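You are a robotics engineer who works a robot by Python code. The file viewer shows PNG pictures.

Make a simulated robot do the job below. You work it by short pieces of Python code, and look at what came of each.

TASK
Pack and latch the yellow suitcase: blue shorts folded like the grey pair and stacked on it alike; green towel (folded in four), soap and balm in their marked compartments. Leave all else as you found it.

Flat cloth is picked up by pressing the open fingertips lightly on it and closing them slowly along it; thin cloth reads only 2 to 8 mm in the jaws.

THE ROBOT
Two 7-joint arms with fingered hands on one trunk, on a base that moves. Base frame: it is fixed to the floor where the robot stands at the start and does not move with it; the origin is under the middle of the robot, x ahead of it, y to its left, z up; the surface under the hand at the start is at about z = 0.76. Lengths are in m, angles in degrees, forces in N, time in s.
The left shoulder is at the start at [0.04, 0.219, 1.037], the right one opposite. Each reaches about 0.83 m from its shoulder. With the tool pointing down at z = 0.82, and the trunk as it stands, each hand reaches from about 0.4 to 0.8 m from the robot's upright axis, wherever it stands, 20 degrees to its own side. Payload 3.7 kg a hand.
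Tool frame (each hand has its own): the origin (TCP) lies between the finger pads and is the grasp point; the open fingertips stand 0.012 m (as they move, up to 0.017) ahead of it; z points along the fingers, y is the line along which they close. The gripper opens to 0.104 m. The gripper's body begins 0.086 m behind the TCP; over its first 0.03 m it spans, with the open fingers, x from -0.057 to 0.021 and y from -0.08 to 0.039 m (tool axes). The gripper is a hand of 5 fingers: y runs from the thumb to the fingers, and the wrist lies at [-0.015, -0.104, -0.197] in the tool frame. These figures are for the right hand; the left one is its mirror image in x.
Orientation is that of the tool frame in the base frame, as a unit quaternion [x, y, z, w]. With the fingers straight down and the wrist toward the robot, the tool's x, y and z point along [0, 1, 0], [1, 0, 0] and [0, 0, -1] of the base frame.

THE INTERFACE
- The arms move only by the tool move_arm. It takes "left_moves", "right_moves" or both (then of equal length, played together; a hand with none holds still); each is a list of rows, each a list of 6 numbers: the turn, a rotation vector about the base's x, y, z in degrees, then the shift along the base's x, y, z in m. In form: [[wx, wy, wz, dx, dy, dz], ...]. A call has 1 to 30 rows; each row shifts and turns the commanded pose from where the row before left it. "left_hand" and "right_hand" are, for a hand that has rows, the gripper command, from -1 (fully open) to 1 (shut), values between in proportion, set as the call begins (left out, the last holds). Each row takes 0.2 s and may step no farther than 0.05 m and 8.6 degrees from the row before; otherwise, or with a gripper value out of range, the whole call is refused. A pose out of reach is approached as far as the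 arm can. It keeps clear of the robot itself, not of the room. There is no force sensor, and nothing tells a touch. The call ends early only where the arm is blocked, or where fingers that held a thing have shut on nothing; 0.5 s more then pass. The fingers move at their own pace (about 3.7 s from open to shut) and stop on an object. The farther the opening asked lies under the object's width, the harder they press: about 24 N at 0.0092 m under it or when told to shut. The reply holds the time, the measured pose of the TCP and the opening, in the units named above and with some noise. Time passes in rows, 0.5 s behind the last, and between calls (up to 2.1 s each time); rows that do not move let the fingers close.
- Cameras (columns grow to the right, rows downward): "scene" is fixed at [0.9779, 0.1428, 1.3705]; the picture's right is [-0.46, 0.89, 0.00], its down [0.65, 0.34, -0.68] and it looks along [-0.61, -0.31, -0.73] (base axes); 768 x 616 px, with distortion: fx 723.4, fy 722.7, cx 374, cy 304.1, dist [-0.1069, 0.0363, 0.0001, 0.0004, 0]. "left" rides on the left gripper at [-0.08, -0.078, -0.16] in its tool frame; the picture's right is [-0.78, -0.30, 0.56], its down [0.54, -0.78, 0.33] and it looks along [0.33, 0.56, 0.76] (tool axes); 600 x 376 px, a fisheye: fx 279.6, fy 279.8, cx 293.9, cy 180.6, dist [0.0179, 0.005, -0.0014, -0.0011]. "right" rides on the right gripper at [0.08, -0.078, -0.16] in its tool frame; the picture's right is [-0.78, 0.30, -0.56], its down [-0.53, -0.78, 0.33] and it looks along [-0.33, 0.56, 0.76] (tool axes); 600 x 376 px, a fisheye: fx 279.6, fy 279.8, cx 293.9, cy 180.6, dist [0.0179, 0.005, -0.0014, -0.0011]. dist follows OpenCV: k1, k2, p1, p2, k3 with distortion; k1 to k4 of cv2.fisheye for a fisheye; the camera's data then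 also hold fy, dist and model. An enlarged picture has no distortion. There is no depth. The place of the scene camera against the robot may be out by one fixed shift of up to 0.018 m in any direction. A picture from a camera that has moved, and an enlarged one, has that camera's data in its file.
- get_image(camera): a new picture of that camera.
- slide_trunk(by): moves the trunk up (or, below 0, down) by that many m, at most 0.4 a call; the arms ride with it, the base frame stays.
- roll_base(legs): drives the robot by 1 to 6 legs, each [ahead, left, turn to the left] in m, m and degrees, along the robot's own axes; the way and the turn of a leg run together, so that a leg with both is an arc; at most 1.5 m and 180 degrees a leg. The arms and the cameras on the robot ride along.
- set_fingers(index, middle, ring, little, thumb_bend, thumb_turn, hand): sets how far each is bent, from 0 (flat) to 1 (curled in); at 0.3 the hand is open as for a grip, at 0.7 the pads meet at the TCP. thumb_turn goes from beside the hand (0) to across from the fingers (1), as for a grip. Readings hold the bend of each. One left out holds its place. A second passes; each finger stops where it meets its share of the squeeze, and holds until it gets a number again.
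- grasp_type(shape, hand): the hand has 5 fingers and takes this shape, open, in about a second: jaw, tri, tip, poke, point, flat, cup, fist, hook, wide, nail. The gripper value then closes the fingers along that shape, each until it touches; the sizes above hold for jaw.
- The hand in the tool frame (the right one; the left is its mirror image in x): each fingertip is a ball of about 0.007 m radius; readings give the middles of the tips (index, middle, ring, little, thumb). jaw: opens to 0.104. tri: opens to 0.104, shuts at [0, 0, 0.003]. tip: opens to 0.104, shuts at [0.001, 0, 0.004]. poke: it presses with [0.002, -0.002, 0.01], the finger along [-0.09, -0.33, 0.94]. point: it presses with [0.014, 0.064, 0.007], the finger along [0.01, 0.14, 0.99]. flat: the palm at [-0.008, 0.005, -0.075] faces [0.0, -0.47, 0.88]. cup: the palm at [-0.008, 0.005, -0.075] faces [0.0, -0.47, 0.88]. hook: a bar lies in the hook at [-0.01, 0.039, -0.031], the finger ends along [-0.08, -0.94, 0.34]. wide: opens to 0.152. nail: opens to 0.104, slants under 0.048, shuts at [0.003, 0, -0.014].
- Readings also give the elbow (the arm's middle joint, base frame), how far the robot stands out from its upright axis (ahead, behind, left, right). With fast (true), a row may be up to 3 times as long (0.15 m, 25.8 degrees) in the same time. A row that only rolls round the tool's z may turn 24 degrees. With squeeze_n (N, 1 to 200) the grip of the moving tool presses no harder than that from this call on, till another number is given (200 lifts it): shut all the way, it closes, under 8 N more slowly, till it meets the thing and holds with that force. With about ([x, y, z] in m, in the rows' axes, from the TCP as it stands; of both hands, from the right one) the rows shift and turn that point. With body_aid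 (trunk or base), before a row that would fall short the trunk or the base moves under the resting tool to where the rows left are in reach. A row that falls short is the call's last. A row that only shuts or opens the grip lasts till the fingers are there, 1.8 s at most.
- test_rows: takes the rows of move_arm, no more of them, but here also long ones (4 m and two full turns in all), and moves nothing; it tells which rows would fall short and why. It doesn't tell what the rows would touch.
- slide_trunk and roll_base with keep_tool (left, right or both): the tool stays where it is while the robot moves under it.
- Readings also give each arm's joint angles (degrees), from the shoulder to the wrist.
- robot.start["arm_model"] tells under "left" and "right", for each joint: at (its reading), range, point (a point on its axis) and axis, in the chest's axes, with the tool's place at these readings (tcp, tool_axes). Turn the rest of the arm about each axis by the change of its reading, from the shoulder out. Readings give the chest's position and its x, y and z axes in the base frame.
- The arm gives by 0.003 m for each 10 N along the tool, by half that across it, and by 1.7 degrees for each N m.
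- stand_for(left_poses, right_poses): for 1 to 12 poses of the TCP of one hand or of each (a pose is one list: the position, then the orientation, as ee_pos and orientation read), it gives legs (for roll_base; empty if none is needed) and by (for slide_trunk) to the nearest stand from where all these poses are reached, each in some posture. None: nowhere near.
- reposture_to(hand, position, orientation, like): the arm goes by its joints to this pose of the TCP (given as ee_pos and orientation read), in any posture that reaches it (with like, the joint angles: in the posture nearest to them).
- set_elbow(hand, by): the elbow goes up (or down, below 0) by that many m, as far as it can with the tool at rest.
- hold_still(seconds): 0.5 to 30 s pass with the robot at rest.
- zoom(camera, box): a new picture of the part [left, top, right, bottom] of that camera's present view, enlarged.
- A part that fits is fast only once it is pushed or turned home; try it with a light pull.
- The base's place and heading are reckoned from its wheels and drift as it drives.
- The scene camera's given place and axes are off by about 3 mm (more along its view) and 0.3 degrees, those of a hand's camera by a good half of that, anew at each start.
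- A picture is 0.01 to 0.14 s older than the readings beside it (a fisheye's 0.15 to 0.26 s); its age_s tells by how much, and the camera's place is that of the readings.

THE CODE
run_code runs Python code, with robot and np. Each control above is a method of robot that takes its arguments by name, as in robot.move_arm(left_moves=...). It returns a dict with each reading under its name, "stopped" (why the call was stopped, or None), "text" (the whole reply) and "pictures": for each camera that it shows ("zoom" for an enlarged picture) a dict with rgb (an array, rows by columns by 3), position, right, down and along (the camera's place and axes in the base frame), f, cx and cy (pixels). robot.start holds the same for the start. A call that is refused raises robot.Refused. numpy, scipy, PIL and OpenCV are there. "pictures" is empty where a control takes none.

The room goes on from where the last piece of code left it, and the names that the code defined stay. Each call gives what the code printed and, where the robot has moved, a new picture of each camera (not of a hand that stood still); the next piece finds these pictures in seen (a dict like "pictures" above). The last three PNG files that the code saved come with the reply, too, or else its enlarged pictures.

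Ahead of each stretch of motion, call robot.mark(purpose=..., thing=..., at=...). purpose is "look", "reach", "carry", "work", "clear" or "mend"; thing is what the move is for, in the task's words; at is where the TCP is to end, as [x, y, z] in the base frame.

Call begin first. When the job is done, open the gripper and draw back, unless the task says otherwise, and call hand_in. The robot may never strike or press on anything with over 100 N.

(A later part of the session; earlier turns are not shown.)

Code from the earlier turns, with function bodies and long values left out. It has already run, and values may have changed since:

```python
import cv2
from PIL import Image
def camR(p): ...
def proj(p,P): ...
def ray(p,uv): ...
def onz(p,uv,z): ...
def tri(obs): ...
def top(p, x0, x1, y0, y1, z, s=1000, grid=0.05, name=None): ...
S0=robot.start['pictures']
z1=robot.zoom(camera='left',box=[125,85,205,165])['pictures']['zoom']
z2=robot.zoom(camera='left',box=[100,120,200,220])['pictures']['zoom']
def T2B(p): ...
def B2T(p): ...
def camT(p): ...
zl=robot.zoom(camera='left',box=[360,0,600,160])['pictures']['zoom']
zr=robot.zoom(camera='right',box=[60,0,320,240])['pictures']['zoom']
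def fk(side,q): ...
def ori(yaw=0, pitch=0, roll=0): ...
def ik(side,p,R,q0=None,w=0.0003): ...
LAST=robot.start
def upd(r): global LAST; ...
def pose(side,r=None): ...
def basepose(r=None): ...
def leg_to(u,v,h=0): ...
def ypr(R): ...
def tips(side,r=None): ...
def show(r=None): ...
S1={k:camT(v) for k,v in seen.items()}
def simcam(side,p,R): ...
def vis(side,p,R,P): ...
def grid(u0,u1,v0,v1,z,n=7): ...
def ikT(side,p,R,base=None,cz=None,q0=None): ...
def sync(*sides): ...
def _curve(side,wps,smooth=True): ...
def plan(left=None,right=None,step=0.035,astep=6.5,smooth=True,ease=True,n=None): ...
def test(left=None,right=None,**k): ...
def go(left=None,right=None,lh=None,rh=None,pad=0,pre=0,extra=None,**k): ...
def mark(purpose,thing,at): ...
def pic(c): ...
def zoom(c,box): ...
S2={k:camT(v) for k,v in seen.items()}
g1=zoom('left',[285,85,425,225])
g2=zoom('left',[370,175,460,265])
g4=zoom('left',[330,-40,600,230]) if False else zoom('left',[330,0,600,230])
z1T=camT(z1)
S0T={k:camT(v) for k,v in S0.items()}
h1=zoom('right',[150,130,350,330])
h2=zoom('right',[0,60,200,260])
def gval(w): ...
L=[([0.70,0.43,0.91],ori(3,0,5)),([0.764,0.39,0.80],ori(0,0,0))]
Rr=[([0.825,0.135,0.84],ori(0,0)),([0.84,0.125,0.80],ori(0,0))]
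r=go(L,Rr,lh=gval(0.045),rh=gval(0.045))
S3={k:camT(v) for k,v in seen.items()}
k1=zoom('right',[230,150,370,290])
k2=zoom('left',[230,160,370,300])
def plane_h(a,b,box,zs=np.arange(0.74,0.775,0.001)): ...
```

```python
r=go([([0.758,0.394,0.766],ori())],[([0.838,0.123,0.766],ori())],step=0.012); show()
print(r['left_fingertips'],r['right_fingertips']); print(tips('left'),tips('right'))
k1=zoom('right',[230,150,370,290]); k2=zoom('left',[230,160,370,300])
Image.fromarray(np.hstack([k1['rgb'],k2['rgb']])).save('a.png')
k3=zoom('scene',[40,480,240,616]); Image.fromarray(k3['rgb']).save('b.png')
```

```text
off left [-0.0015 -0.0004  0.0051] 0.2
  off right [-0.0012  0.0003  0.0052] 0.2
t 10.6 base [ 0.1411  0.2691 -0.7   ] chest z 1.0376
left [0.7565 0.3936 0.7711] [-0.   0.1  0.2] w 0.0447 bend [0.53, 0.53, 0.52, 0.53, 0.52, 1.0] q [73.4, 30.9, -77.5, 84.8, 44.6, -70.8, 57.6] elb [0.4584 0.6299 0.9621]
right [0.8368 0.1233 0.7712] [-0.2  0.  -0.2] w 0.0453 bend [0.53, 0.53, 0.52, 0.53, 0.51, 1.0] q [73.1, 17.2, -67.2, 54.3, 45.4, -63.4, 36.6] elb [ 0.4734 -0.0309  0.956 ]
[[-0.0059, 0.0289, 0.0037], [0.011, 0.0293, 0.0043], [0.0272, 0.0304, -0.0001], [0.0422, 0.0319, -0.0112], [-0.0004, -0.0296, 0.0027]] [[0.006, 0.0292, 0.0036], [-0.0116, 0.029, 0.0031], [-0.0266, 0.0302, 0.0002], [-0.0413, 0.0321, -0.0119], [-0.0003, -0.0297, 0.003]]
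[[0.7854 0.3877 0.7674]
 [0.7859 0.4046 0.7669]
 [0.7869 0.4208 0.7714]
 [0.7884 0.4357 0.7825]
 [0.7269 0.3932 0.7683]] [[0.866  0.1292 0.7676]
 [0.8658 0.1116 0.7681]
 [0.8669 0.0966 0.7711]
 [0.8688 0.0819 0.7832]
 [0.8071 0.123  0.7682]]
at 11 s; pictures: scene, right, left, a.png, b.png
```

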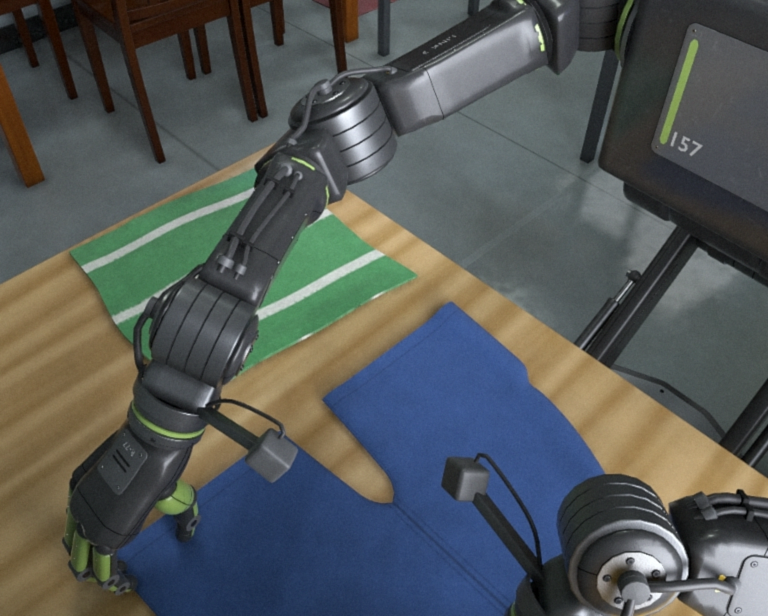

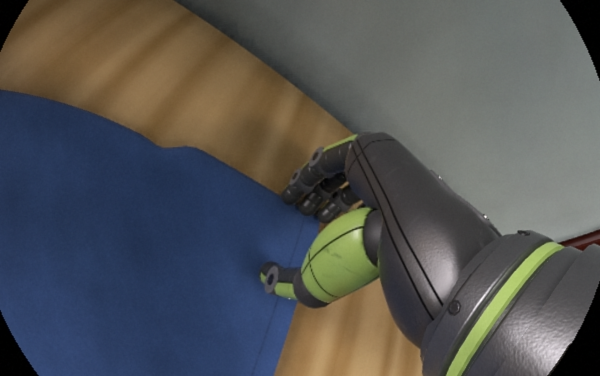

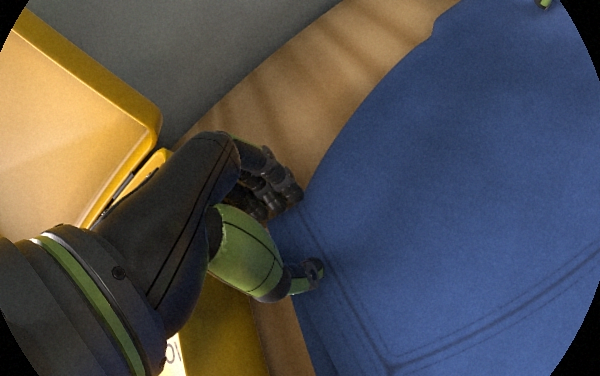

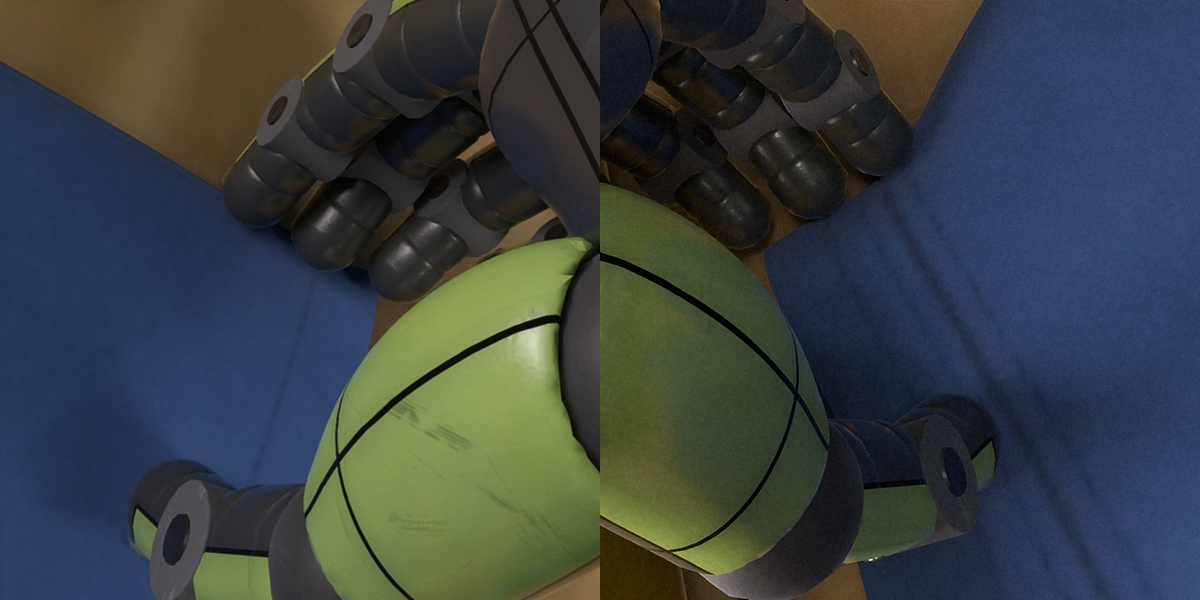

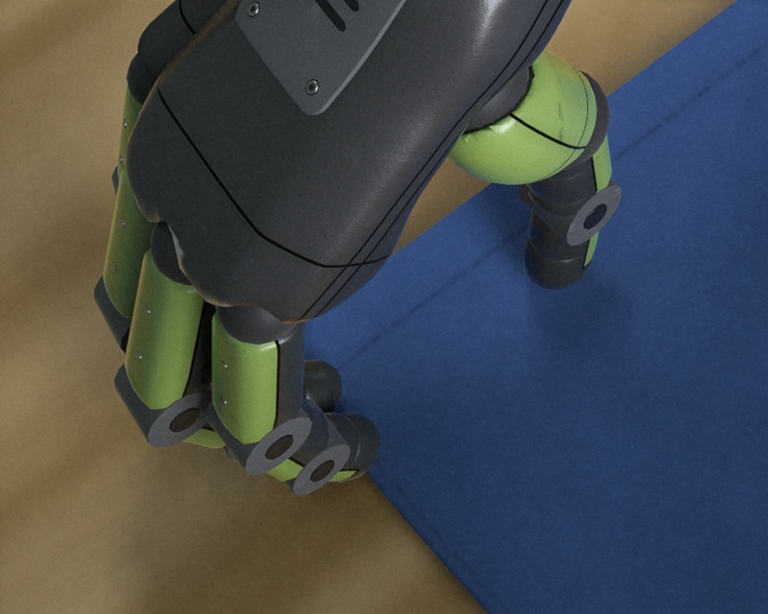

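```python
mark('work','blue shorts',[0.758,0.394,0.77])
Z=[[0.]*6]
r=upd(robot.move_arm(left_moves=Z*3,right_moves=Z*3,left_hand=1,right_hand=1)); show()
print(r['left_fingertips'],r['right_fingertips'])
def hz(name='a.png'):
    k1=zoom('right',[210,150,370,310]); k2=zoom('left',[220,150,380,310])
    Image.fromarray(np.hstack([k2['rgb'],k1['rgb']])).save(name); return k2,k1
hz()
k3=zoom('scene',[40,480,240,616]); Image.fromarray(k3['rgb']).save('b.png')
```

```text
t 13.9 base [ 0.1411  0.2691 -0.7   ] chest z 1.0375
left [0.7564 0.3935 0.7709] [-0.2  0.2  0. ] w 0.0 bend [0.71, 0.72, 0.72, 0.72, 0.62, 1.0] q [73.4, 31.0, -77.4, 84.8, 44.7, -70.6, 57.5] elb [0.4581 0.6308 0.962 ]
right [0.8364 0.1241 0.7707] [-0.2 -0.   0. ] w 0.0 bend [0.72, 0.72, 0.72, 0.72, 0.61, 1.0] q [73.0, 17.2, -67.2, 54.5, 45.4, -63.3, 36.7] elb [ 0.4737 -0.0311  0.955 ]
[[-0.0071, 0.0005, 0.0035], [0.0116, -0.0007, 0.0042], [0.028, -0.0004, 0.0007], [0.0419, 0.0029, -0.0123], [-0.0008, -0.0171, 0.0019]] [[0.0062, -0.0026, 0.0012], [-0.008, -0.0017, 0.0034], [-0.0265, -0.0006, -0.0003], [-0.0425, 0.0025, -0.0116], [0.0021, -0.0166, 0.002]]
at 14 s; pictures: scene, right, left, a.png, b.png
```

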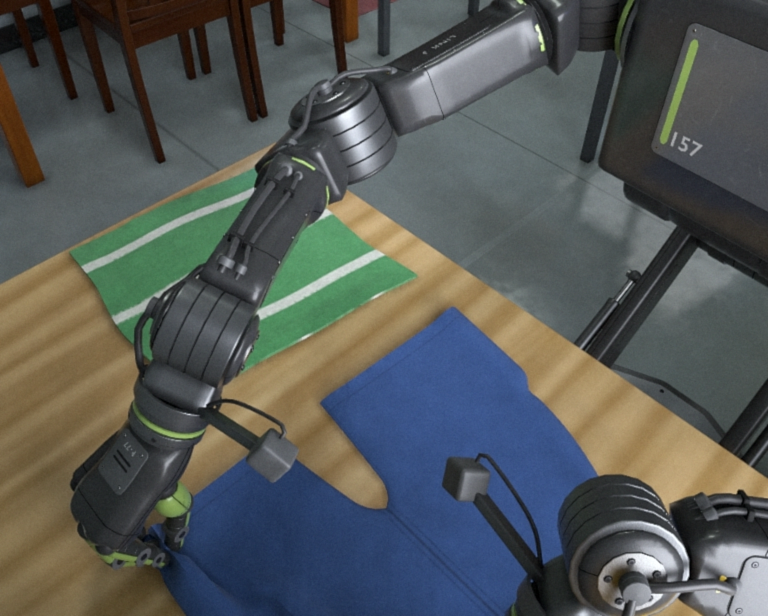

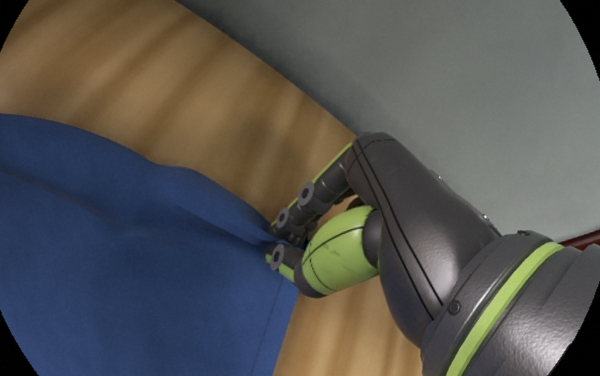

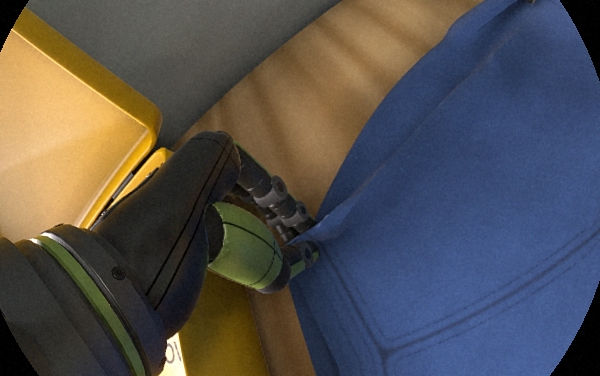

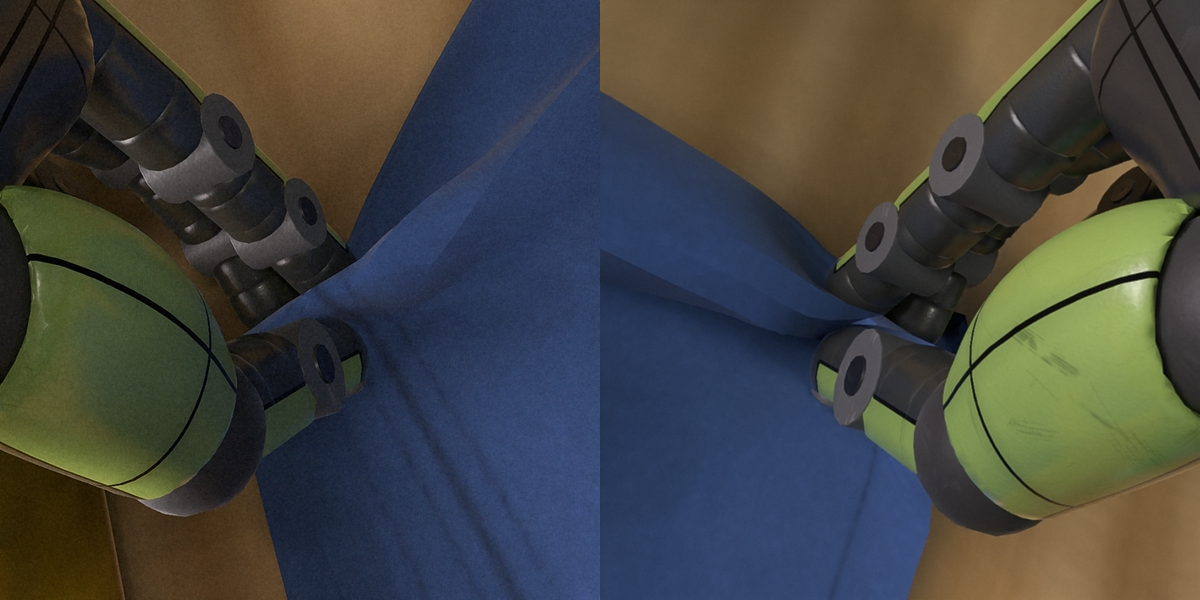

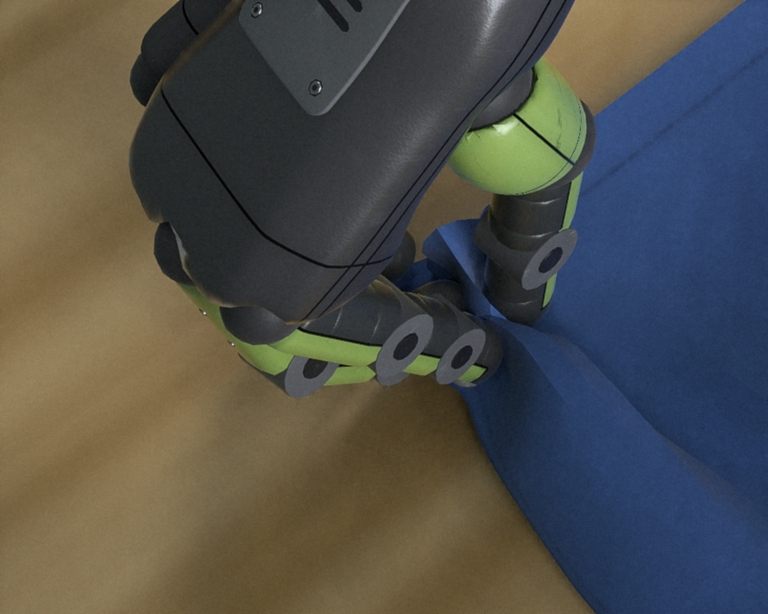

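```python
mark('work','blue shorts',[0.70,0.394,0.835])
L=[([0.750,0.394,0.795],ori()),([0.715,0.394,0.83],ori())]
Rr=[([0.825,0.123,0.815],ori()),([0.765,0.123,0.878],ori())]
r=go(L,Rr,step=0.02); show()
hz()
```

```text
t 16.0 base [ 0.1411  0.2691 -0.7   ] chest z 1.0365
left [0.7138 0.3944 0.8318] [-0.   0.3  0.2] w 0.0 bend [0.71, 0.72, 0.72, 0.72, 0.62, 1.0] q [78.6, 35.9, -75.6, 98.3, 49.1, -80.7, 61.7] elb [0.4512 0.6538 0.9889]
right [0.7637 0.1234 0.8793] [-0.2  0.  -0.2] w 0.0 bend [0.71, 0.72, 0.72, 0.72, 0.62, 1.0] q [78.9, 28.3, -64.4, 82.7, 49.4, -83.2, 46.4] elb [ 0.4588 -0.0892  0.9899]
at 16 s; pictures: scene, right, left, a.png
```

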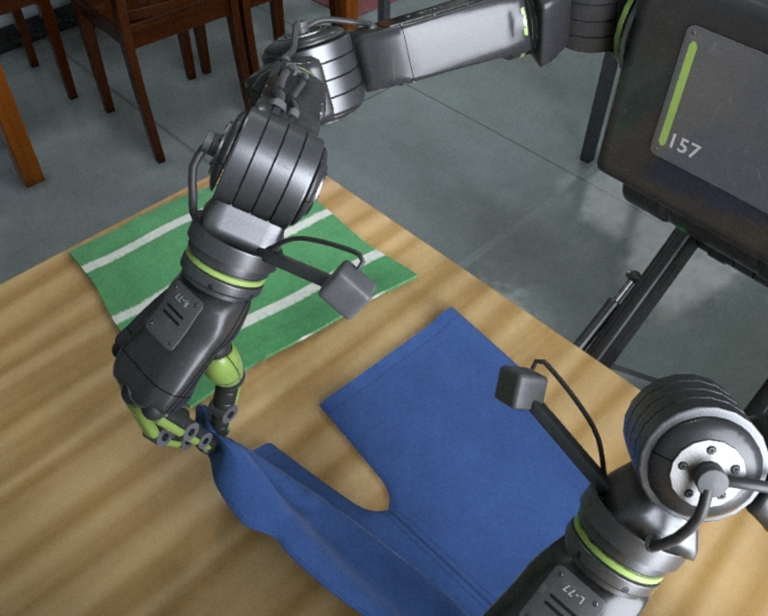

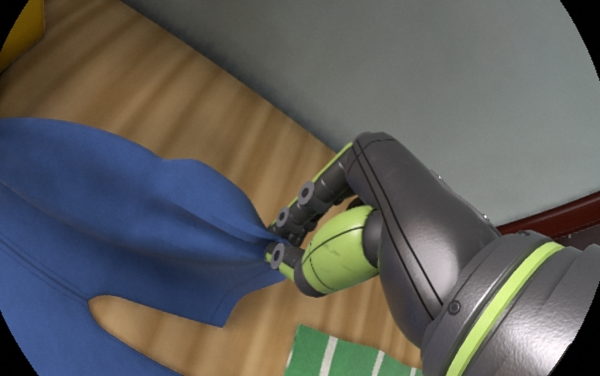

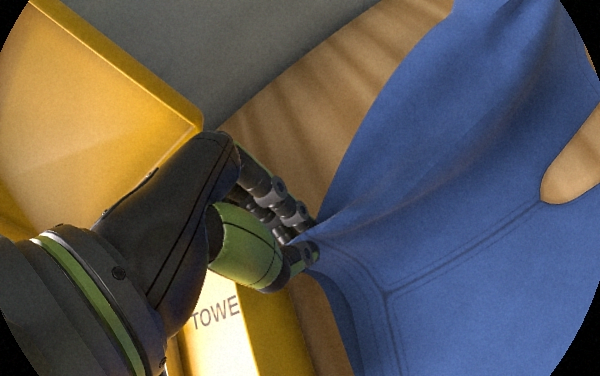

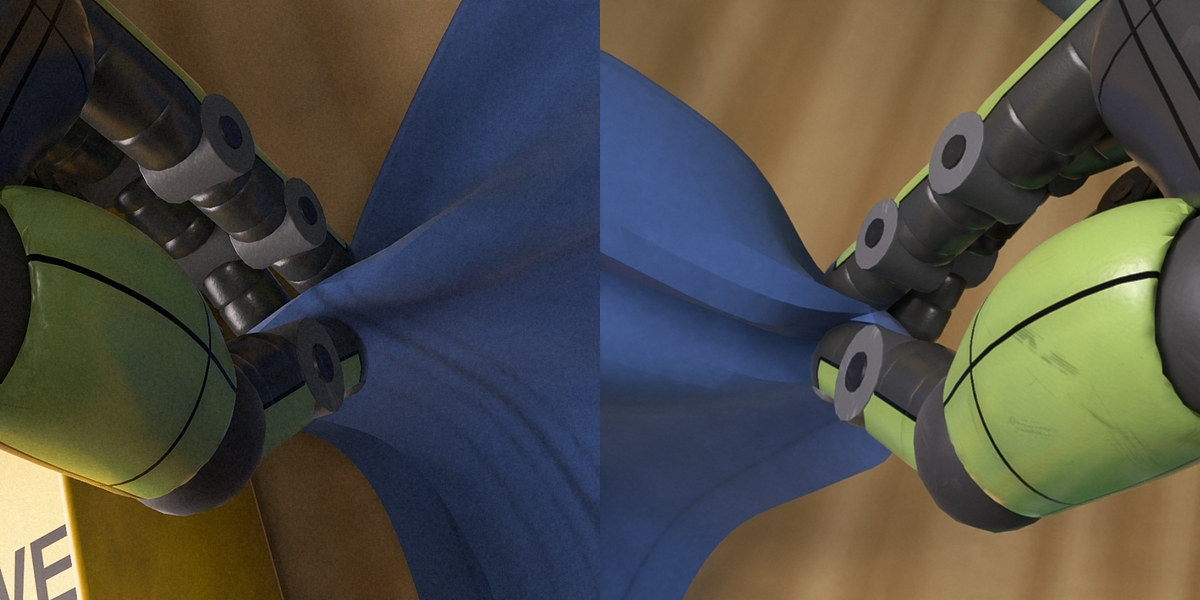

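```python
S4={k:camT(v) for k,v in seen.items()}
print('crotch',onz(S4['scene'],(388,510),0.763),onz(S0T['scene'],(394,502),0.763),onz(S4['left'],(541,200),0.757),onz(S4['right'],(88,301),0.757))
print('near hem',onz(S4['scene'],(453,307),0.767),onz(S0T['scene'],(450,302),0.767))
for bu in (0.04,0.01):
  for pitch in (25,35):
    print(bu,pitch,ikT('right',[0.495,0.123,0.79],ori(0,pitch),base=[bu,0.269,-0.7]))
    print(bu,pitch,ikT('right',[0.44,0.123,0.82],ori(0,pitch),base=[bu,0.269,-0.7])[:3])
    print(bu,pitch,ikT('left',[0.575,0.394,0.79],ori(0,pitch),base=[bu,0.269,-0.7])[:3])
```

```text
crotch [0.6538 0.2402 0.763 ] [0.6441 0.238  0.763 ] [0.6567 0.2286 0.757 ] [0.6545 0.2245 0.757 ]
near hem [0.4259 0.1121 0.767 ] [0.4226 0.1043 0.767 ]
0.04 25 (array([ 50.,  48., -73., 135.,   0., -85.,  79.]), np.float64(0.0), np.float64(0.0), array([[ 0.077 ,  0.1181,  1.0372],
       [ 0.0761,  0.0496,  1.0372],
       [ 0.1236, -0.0218,  0.9961],
       [ 0.2492, -0.176 ,  0.8953],
       [ 0.2828, -0.0863,  0.8982],
       [ 0.317 ,  0.108 ,  0.9247],
       [ 0.3656,  0.1081,  0.8988]]))
0.04 25 (array([ -2., -21., -11., 142., -21., -80., -10.]), np.float64(0.022), np.float64(2.8))
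0.04 25 (array([ 63.,  43., -82., 119.,   7., -77.,  82.]), np.float64(0.0), np.float64(0.0))
0.04 35 (array([ 45.,  49., -78., 135., -17., -83.,  83.]), np.float64(0.0), np.float64(0.0), array([[ 0.077 ,  0.1181,  1.0372],
       [ 0.0761,  0.0496,  1.0372],
       [ 0.1195, -0.0227,  0.9932],
       [ 0.2346, -0.1787,  0.8832],
       [ 0.2653, -0.0882,  0.878 ],
       [ 0.2963,  0.108 ,  0.8917],
       [ 0.3486,  0.1081,  0.8747]]))
0.04 35 (array([-17., -21., -12., 142., -17., -52., -11.]), np.float64(0.0245), np.float64(2.7))
0.04 35 (array([ 59.,  44., -84., 121.,  -9., -77.,  88.]), np.float64(0.0), np.float64(0.0))
0.01 25 (array([ 51.,  47., -72., 129.,   3., -81.,  77.]), np.float64(0.0), np.float64(0.0), array([[ 0.047 ,  0.1181,  1.0372],
       [ 0.0461,  0.0496,  1.0372],
       [ 0.0961, -0.0201,  0.9961],
       [ 0.2276, -0.17  ,  0.8965],
       [ 0.2681, -0.0833,  0.8994],
       [ 0.317 ,  0.108 ,  0.9247],
       [ 0.3656,  0.1081,  0.8988]]))
0.01 25 (array([ 52.,  49., -72., 142.,   4., -92.,  78.]), np.float64(0.0), np.float64(0.0))
0.01 25 (array([ 64.,  41., -81., 113.,   9., -73.,  81.]), np.float64(0.0), np.float64(0.0))
0.01 35 (array([ 46.,  47., -75., 130., -14., -79.,  82.]), np.float64(0.0), np.float64(0.0), array([[ 0.047 ,  0.1181,  1.0372],
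       [ 0.0461,  0.0496,  1.0372],
       [ 0.0919, -0.0211,  0.993 ],
       [ 0.2127, -0.1731,  0.8836],
       [ 0.2506, -0.0853,  0.8787],
       [ 0.2963,  0.108 ,  0.8917],
       [ 0.3486,  0.1081,  0.8747]]))
0.01 35 (array([ -7.,  -6., -14., 142., -16., -64.,   4.]), np.float64(0.0031), np.float64(0.2))
0.01 35 (array([ 60.,  42., -83., 114.,  -8., -73.,  87.]), np.float64(0.0), np.float64(0.0))
at 16 s; pictures: none, as the robot has not moved
```

```python
mark('work','blue shorts',[0.575,0.394,0.79])
r=go([([0.715,0.394,0.828],ori(0,12))],[([0.72,0.123,0.90],ori(0,12))],step=0.02)
r=upd(robot.roll_base(legs=[[-0.12,0,0]])); sync(); show()
L=[([0.588,0.394,0.812],ori(0,25)),([0.582,0.394,0.798],ori(0,35))]
Rr=[([0.54,0.123,0.86],ori(0,25)),([0.505,0.123,0.805],ori(0,35))]
test(L,Rr)
r=go(L,Rr,step=0.02); show()
```

```text
t 18.4 base [ 0.019   0.2707 -0.9   ] chest z 1.0364
left [0.5883 0.3969 0.8328] [ 0.  12.3  0.1] w 0.0 bend [0.71, 0.72, 0.72, 0.72, 0.62, 1.0] q [75.7, 39.3, -78.5, 107.2, 34.3, -76.7, 70.4] elb [0.3164 0.6725 0.977 ]
right [0.5932 0.1265 0.9046] [ 0.1 12.3  0. ] w 0.0 bend [0.71, 0.72, 0.72, 0.72, 0.62, 1.0] q [76.1, 37.2, -64.8, 105.0, 40.4, -83.6, 58.3] elb [ 0.3116 -0.1286  0.9821]
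5 rows: every row is in reach
left fingertips at the last pose, as now bent (base frame): [[0.682, 0.173, 0.792], [0.689, 0.189, 0.791], [0.692, 0.206, 0.795], [0.692, 0.221, 0.806], [0.671, 0.183, 0.783]]
right fingertips at the last pose, as now bent (base frame): [[0.524, -0.045, 0.798], [0.519, -0.059, 0.798], [0.513, -0.077, 0.802], [0.503, -0.089, 0.813], [0.511, -0.045, 0.791]]
  off left [ 0.0038 -0.0009 -0.0034] 0.3
  off right [ 0.0043  0.0002 -0.0029] 0.3
t 20.9 base [ 0.0195  0.2708 -0.9   ] chest z 1.0357
left [0.5858 0.3931 0.7946] [-0.  34.9 -0.3] w 0.0 bend [0.71, 0.71, 0.72, 0.72, 0.62, 1.0] q [62.8, 42.0, -85.1, 115.4, -6.3, -73.4, 88.5] elb [0.2879 0.6846 0.9241]
right [0.5093 0.1232 0.8021] [ 0.2 34.8  0.1] w 0.0 bend [0.71, 0.72, 0.72, 0.72, 0.62, 1.0] q [51.3, 48.6, -77.4, 131.1, -11.1, -79.4, 83.1] elb [ 0.2315 -0.1756  0.8989]
at 21 s; pictures: scene, right, left
```

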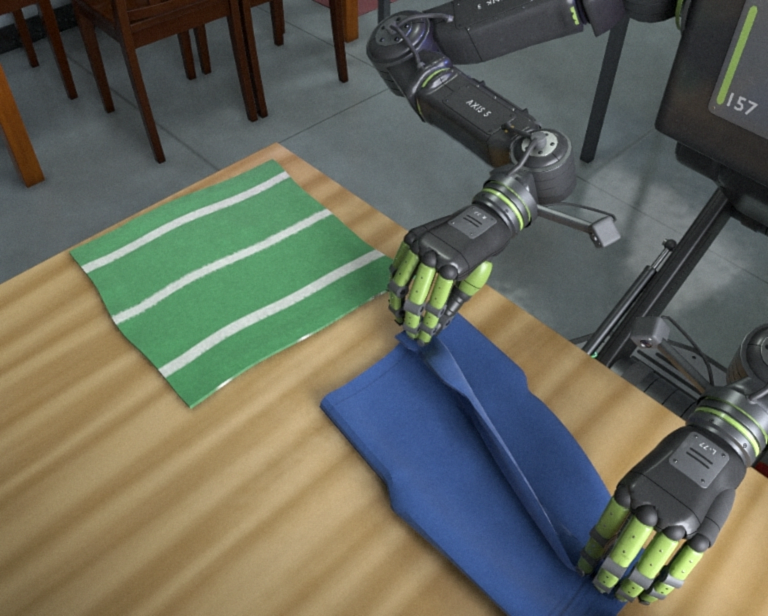

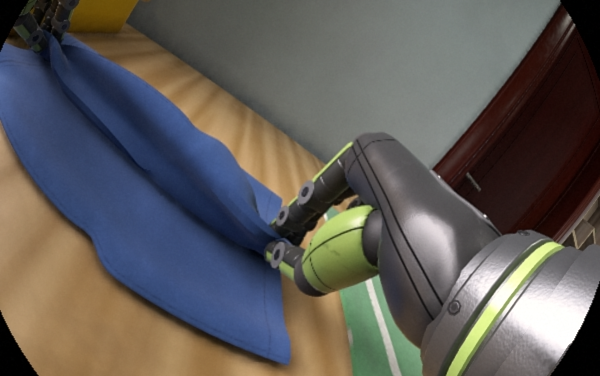

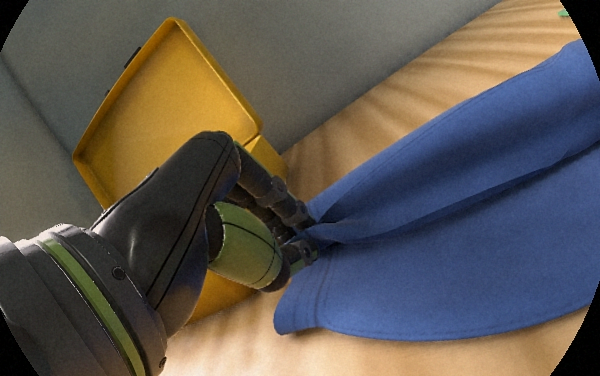

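```python
sync()
S5={k:camT(v) for k,v in seen.items()}
k3=zoom('scene',[300,280,720,616]); Image.fromarray(k3['rgb']).save('b.png')
top(k3,0.38,0.72,0.05,0.5,0.766,s=2000,grid=0.02,name='a.png')
hz('c.png')
g=robot.get_image(camera='scene'); print(g.keys())
```

```text
dict_keys(['stopped', 'text', 'taken', 'pictures'])
at 21 s; pictures: b.png, a.png, c.png
```

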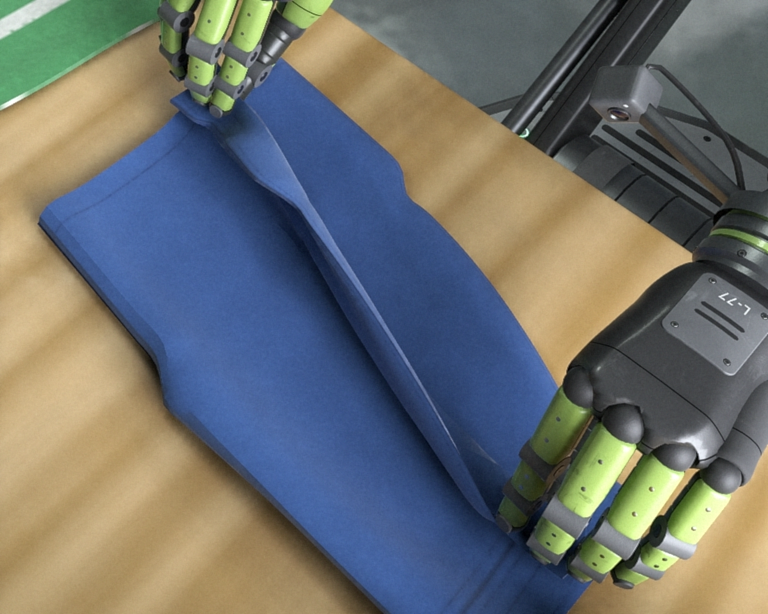

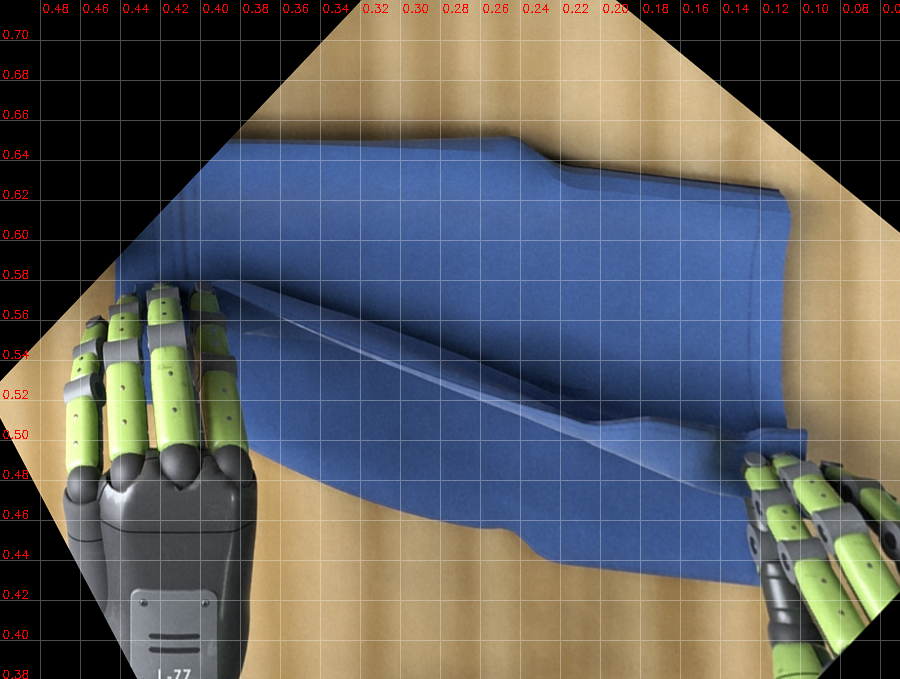

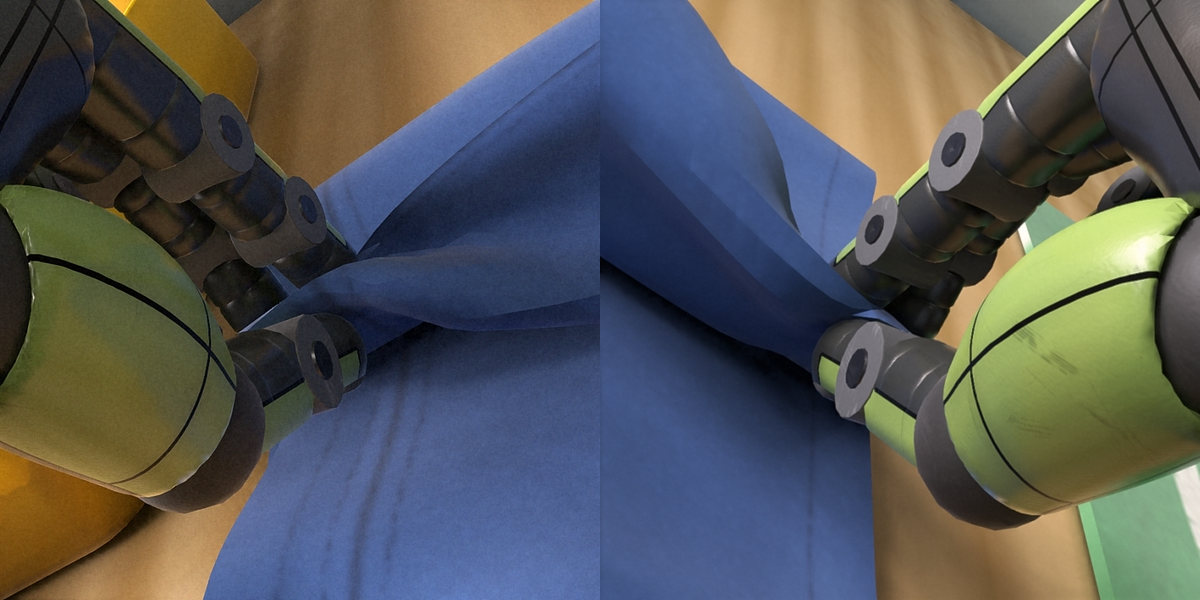

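```python
r=go([([0.583,0.393,0.790],None)],[([0.507,0.123,0.792],None)],step=0.01,lh=None,rh=None)
mark('clear','blue shorts',[0.50,0.393,0.83])
L=[([0.54,0.393,0.797],ori(0,32)),([0.50,0.393,0.83],ori(0,20))]
Rr=[([0.468,0.123,0.799],ori(0,30)),([0.44,0.123,0.83],ori(0,15))]
test(L,Rr,step=0.015)
r=go(L,Rr,step=0.015,lh=gval(0.035),rh=gval(0.035),pre=3); show()
```

```text
8 rows: every row is in reach
left fingertips at the last pose, as now bent (base frame): [[0.602, 0.2, 0.828], [0.607, 0.218, 0.826], [0.611, 0.234, 0.83], [0.614, 0.248, 0.842], [0.588, 0.211, 0.823]]
right fingertips at the last pose, as now bent (base frame): [[0.458, -0.023, 0.827], [0.454, -0.036, 0.826], [0.447, -0.054, 0.83], [0.441, -0.068, 0.842], [0.443, -0.022, 0.824]]
t 25.3 base [ 0.0195  0.2708 -0.9   ] chest z 1.036
left [0.5009 0.3939 0.8298] [-0.  19.8  0.2] w 0.0342 bend [0.56, 0.56, 0.57, 0.57, 0.57, 1.0] q [68.3, 44.8, -78.7, 131.3, 19.1, -89.7, 81.4] elb [0.2899 0.6968 0.952 ]
right [0.4399 0.1228 0.8305] [ 0.  15.1 -0.3] w 0.0354 bend [0.56, 0.57, 0.56, 0.57, 0.57, 1.0] q [59.0, 48.1, -67.9, 141.5, 23.1, -96.6, 76.5] elb [ 0.2512 -0.1742  0.927 ]
at 25 s; pictures: scene, right, left
```

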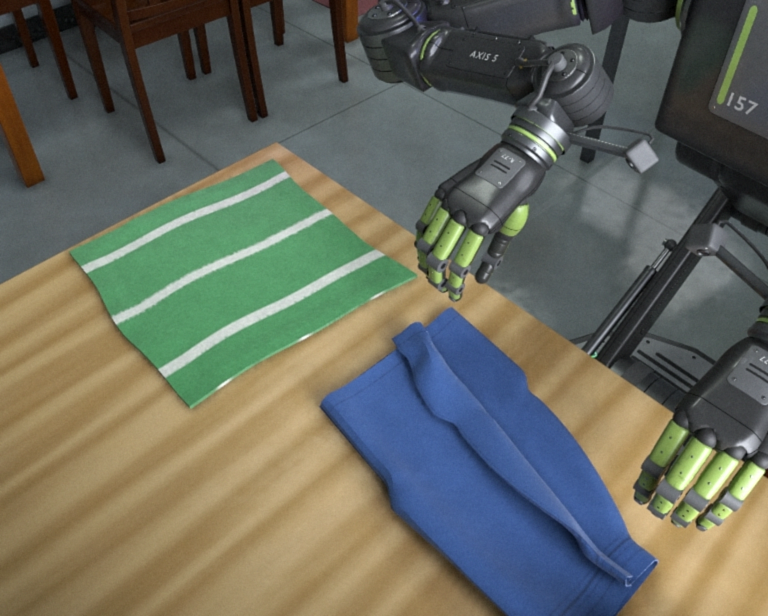

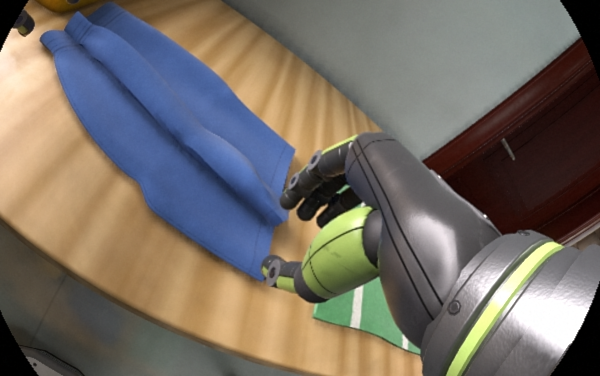

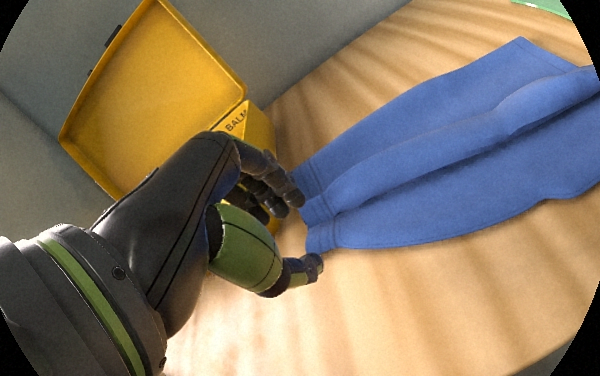

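```python
S6={k:camT(v) for k,v in seen.items()}
k3=zoom('scene',[300,280,720,616]); Image.fromarray(k3['rgb']).save('b.png')
top(k3,0.38,0.72,0.05,0.5,0.77,s=2000,grid=0.02,name='a.png')
m1=zoom('right',[20,0,320,300]); m2=zoom('left',[270,0,600,300])
Image.fromarray(np.hstack([m2['rgb'],m1['rgb']])).save('c.png')
```

```text
at 25 s; pictures: b.png, a.png, c.png
```

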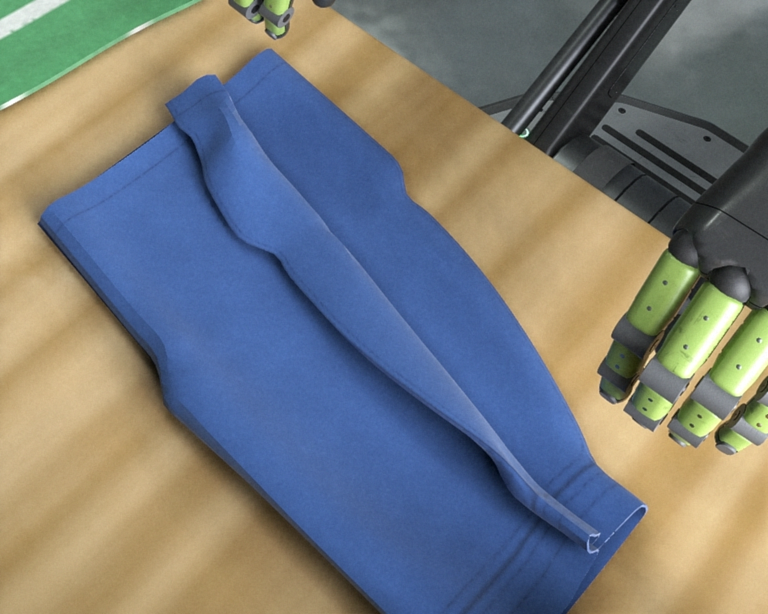

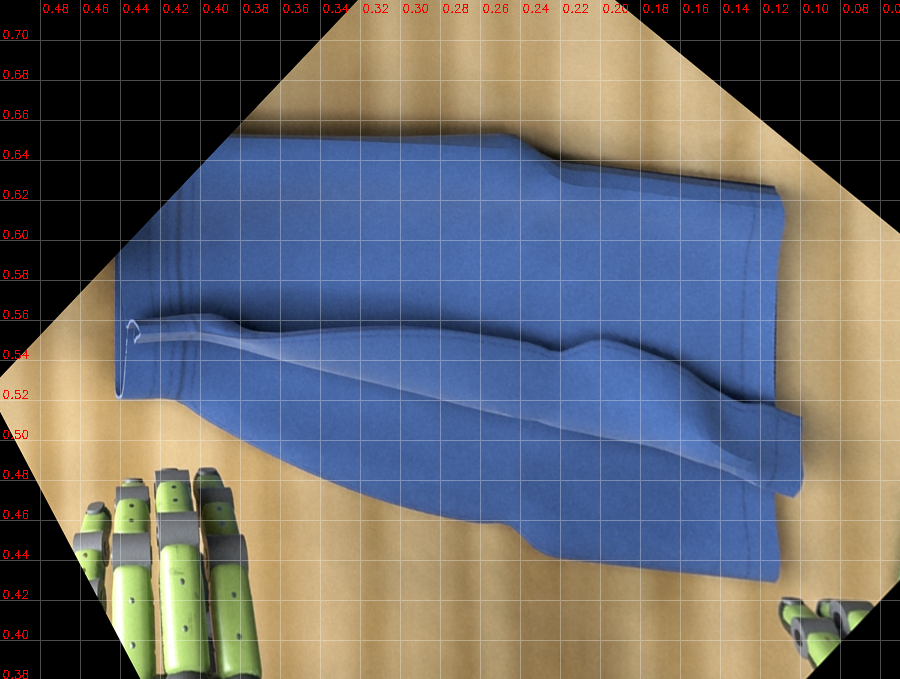

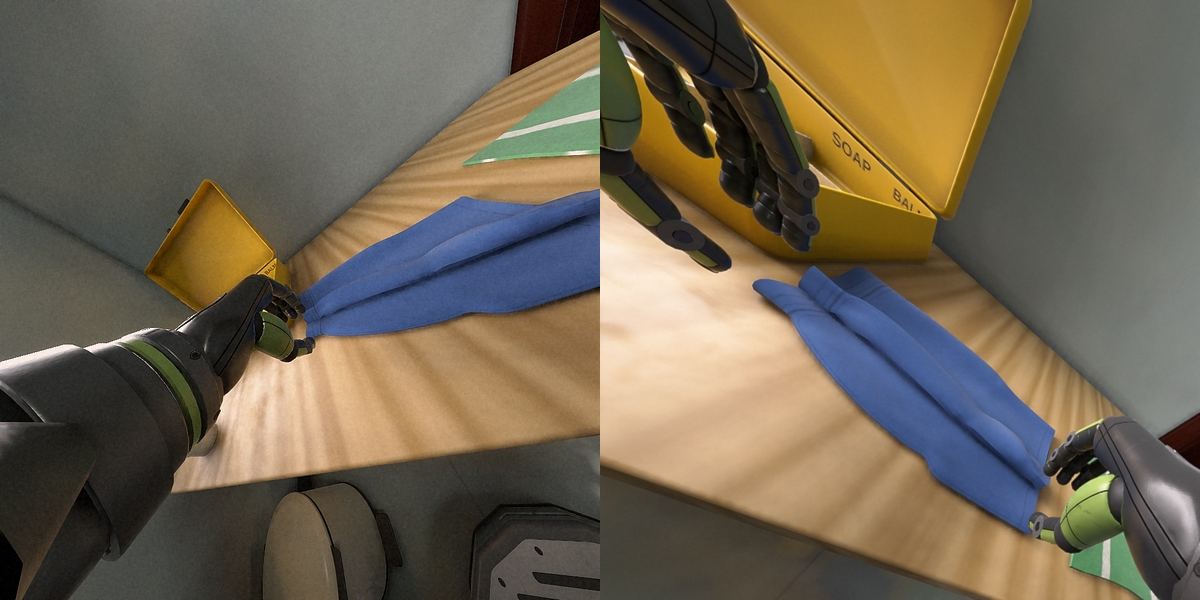

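```python
def tcp_for(side,R,tip_target,idx=(0,1,2),ft=None,zbottom=None):
    ft=np.array(ft if ft is not None else LAST[side+'_fingertips']); W=ft@R.T
    c=W[list(idx)].mean(0); p=np.array(tip_target,float)-c
    p[2]=tip_target[2]+0.007-W[list(idx),2].min()
    return p
RL_=ori(0,-12,-9); RR_=ori(0,-12,9)
def both(ul,ur,z_): return tcp_for('left',RL_,[ul,0.358,z_]),tcp_for('right',RR_,[ur,0.168,z_])
a0=both(0.570,0.562,0.812); a1=both(0.578,0.572,0.768); a2=both(0.47,0.435,0.767); a3=both(0.455,0.42,0.80)
print(a0,a1,a2, np.array(LAST['left_fingertips'])@RL_.T, np.array(LAST['right_fingertips'])@RR_.T)
print(simcam('left',a1[0],RL_)['position'],simcam('right',a1[1],RR_)['position'])
test([(a[0],RL_) for a in (a0,a1,a2,a3)],[(a[1],RR_) for a in (a0,a1,a2,a3)])
mark('mend','blue shorts',a2[0])
r=go([(a[0],RL_) for a in (a0,a1)],[(a[1],RR_) for a in (a0,a1)],step=0.025); show()
hz('c.png')
```

```text
(array([0.5465, 0.3476, 0.8296]), array([0.5385, 0.1785, 0.8291])) (array([0.5545, 0.3476, 0.7856]), array([0.5485, 0.1785, 0.7851])) (array([0.4465, 0.3476, 0.7846]), array([0.4115, 0.1785, 0.7841])) [[ 0.0232 -0.0062 -0.0081]
 [ 0.0236  0.0106 -0.0106]
 [ 0.0236  0.0267 -0.0091]
 [ 0.0276  0.0436  0.0004]
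 [-0.0264 -0.001   0.0022]] [[ 0.0244  0.0059 -0.0084]
 [ 0.0229 -0.0096 -0.0101]
 [ 0.0231 -0.0277 -0.0098]
 [ 0.0279 -0.0439 -0.0001]
 [-0.026   0.0005  0.0019]]
[0.5132 0.2944 0.9692] [0.5079 0.2324 0.9675]
13 rows: every row is in reach
left fingertips at the last pose, as now bent (base frame): [[0.543, 0.173, 0.81], [0.548, 0.19, 0.807], [0.554, 0.205, 0.809], [0.563, 0.22, 0.817], [0.498, 0.196, 0.82]]
right fingertips at the last pose, as now bent (base frame): [[0.458, 0.037, 0.809], [0.452, 0.021, 0.806], [0.447, 0.004, 0.808], [0.445, -0.013, 0.817], [0.409, 0.047, 0.819]]
t 27.4 base [ 0.0195  0.2708 -0.9   ] chest z 1.0365
left [0.5556 0.348  0.786 ] [  0.1 -12.2  -8.8] w 0.0342 bend [0.56, 0.56, 0.57, 0.57, 0.57, 1.0] q [70.6, 31.2, -70.2, 95.2, 56.0, -81.6, 63.9] elb [0.3327 0.6346 0.9499]
right [0.549  0.1788 0.7844] [  0.4 -12.1   9. ] w 0.0354 bend [0.56, 0.57, 0.56, 0.57, 0.57, 1.0] q [64.2, 29.8, -61.5, 96.2, 52.0, -85.7, 58.7] elb [ 0.3143 -0.0937  0.922 ]
at 27 s; pictures: scene, right, left, c.png
```

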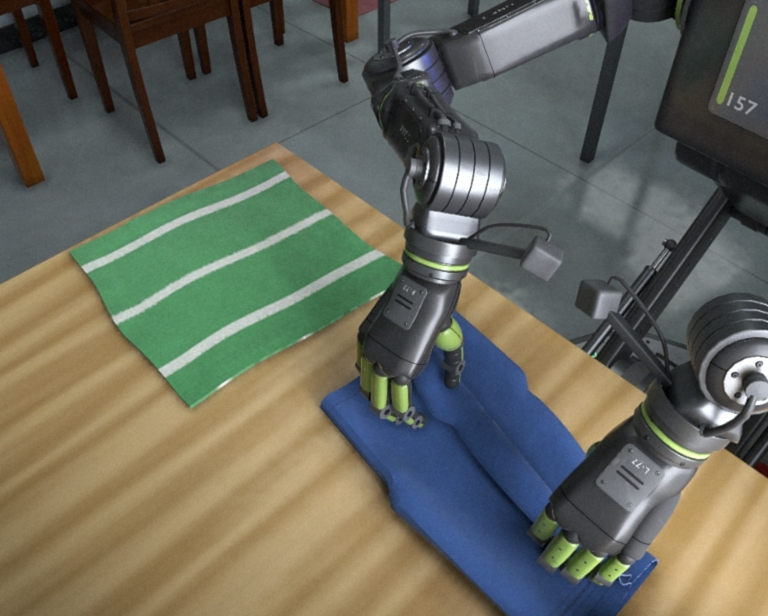

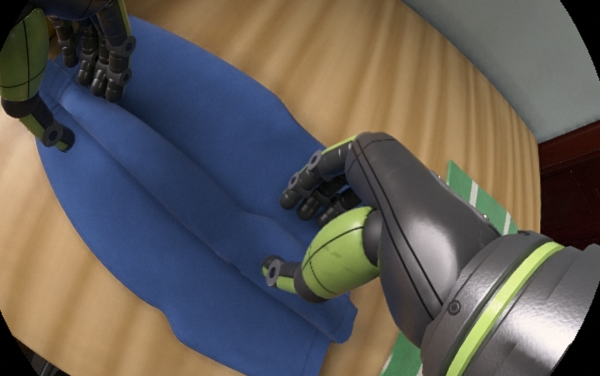

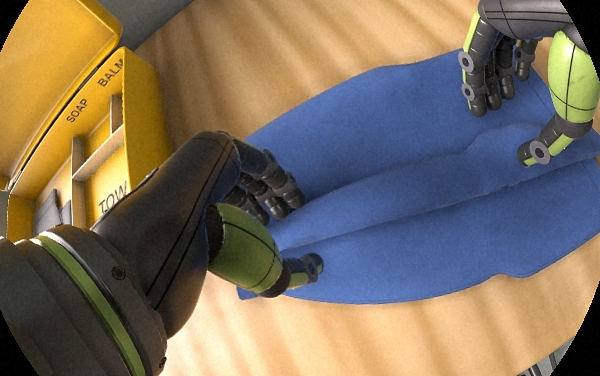

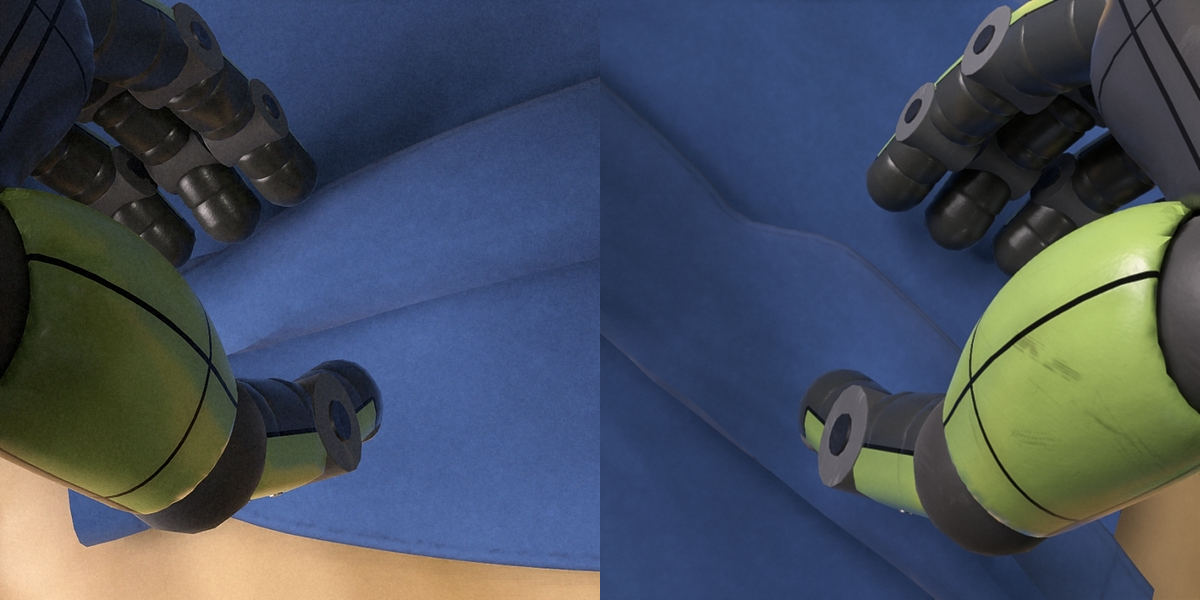

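```python
b1=both(0.565,0.555,0.766); b2=both(0.52,0.495,0.766)
r=go([(a[0],RL_) for a in (b1,b2)],[(a[1],RR_) for a in (b1,b2)],step=0.014); show()
hz('c.png')
k3=zoom('scene',[300,280,720,616]); Image.fromarray(k3['rgb']).save('b.png')
```

```text
t 29.1 base [ 0.0195  0.2708 -0.9   ] chest z 1.0364
left [0.4974 0.348  0.7841] [  0.2 -12.1  -8.8] w 0.0342 bend [0.56, 0.57, 0.56, 0.57, 0.57, 1.0] q [68.8, 36.0, -71.5, 109.5, 54.5, -85.0, 73.0] elb [0.3175 0.658  0.9461]
right [0.4721 0.1781 0.783 ] [  0.2 -12.1   8.9] w 0.0354 bend [0.56, 0.57, 0.56, 0.57, 0.57, 1.0] q [60.3, 36.1, -62.4, 114.7, 50.8, -90.7, 69.5] elb [ 0.291  -0.1242  0.9127]
at 29 s; pictures: scene, right, left, c.png, b.png
```

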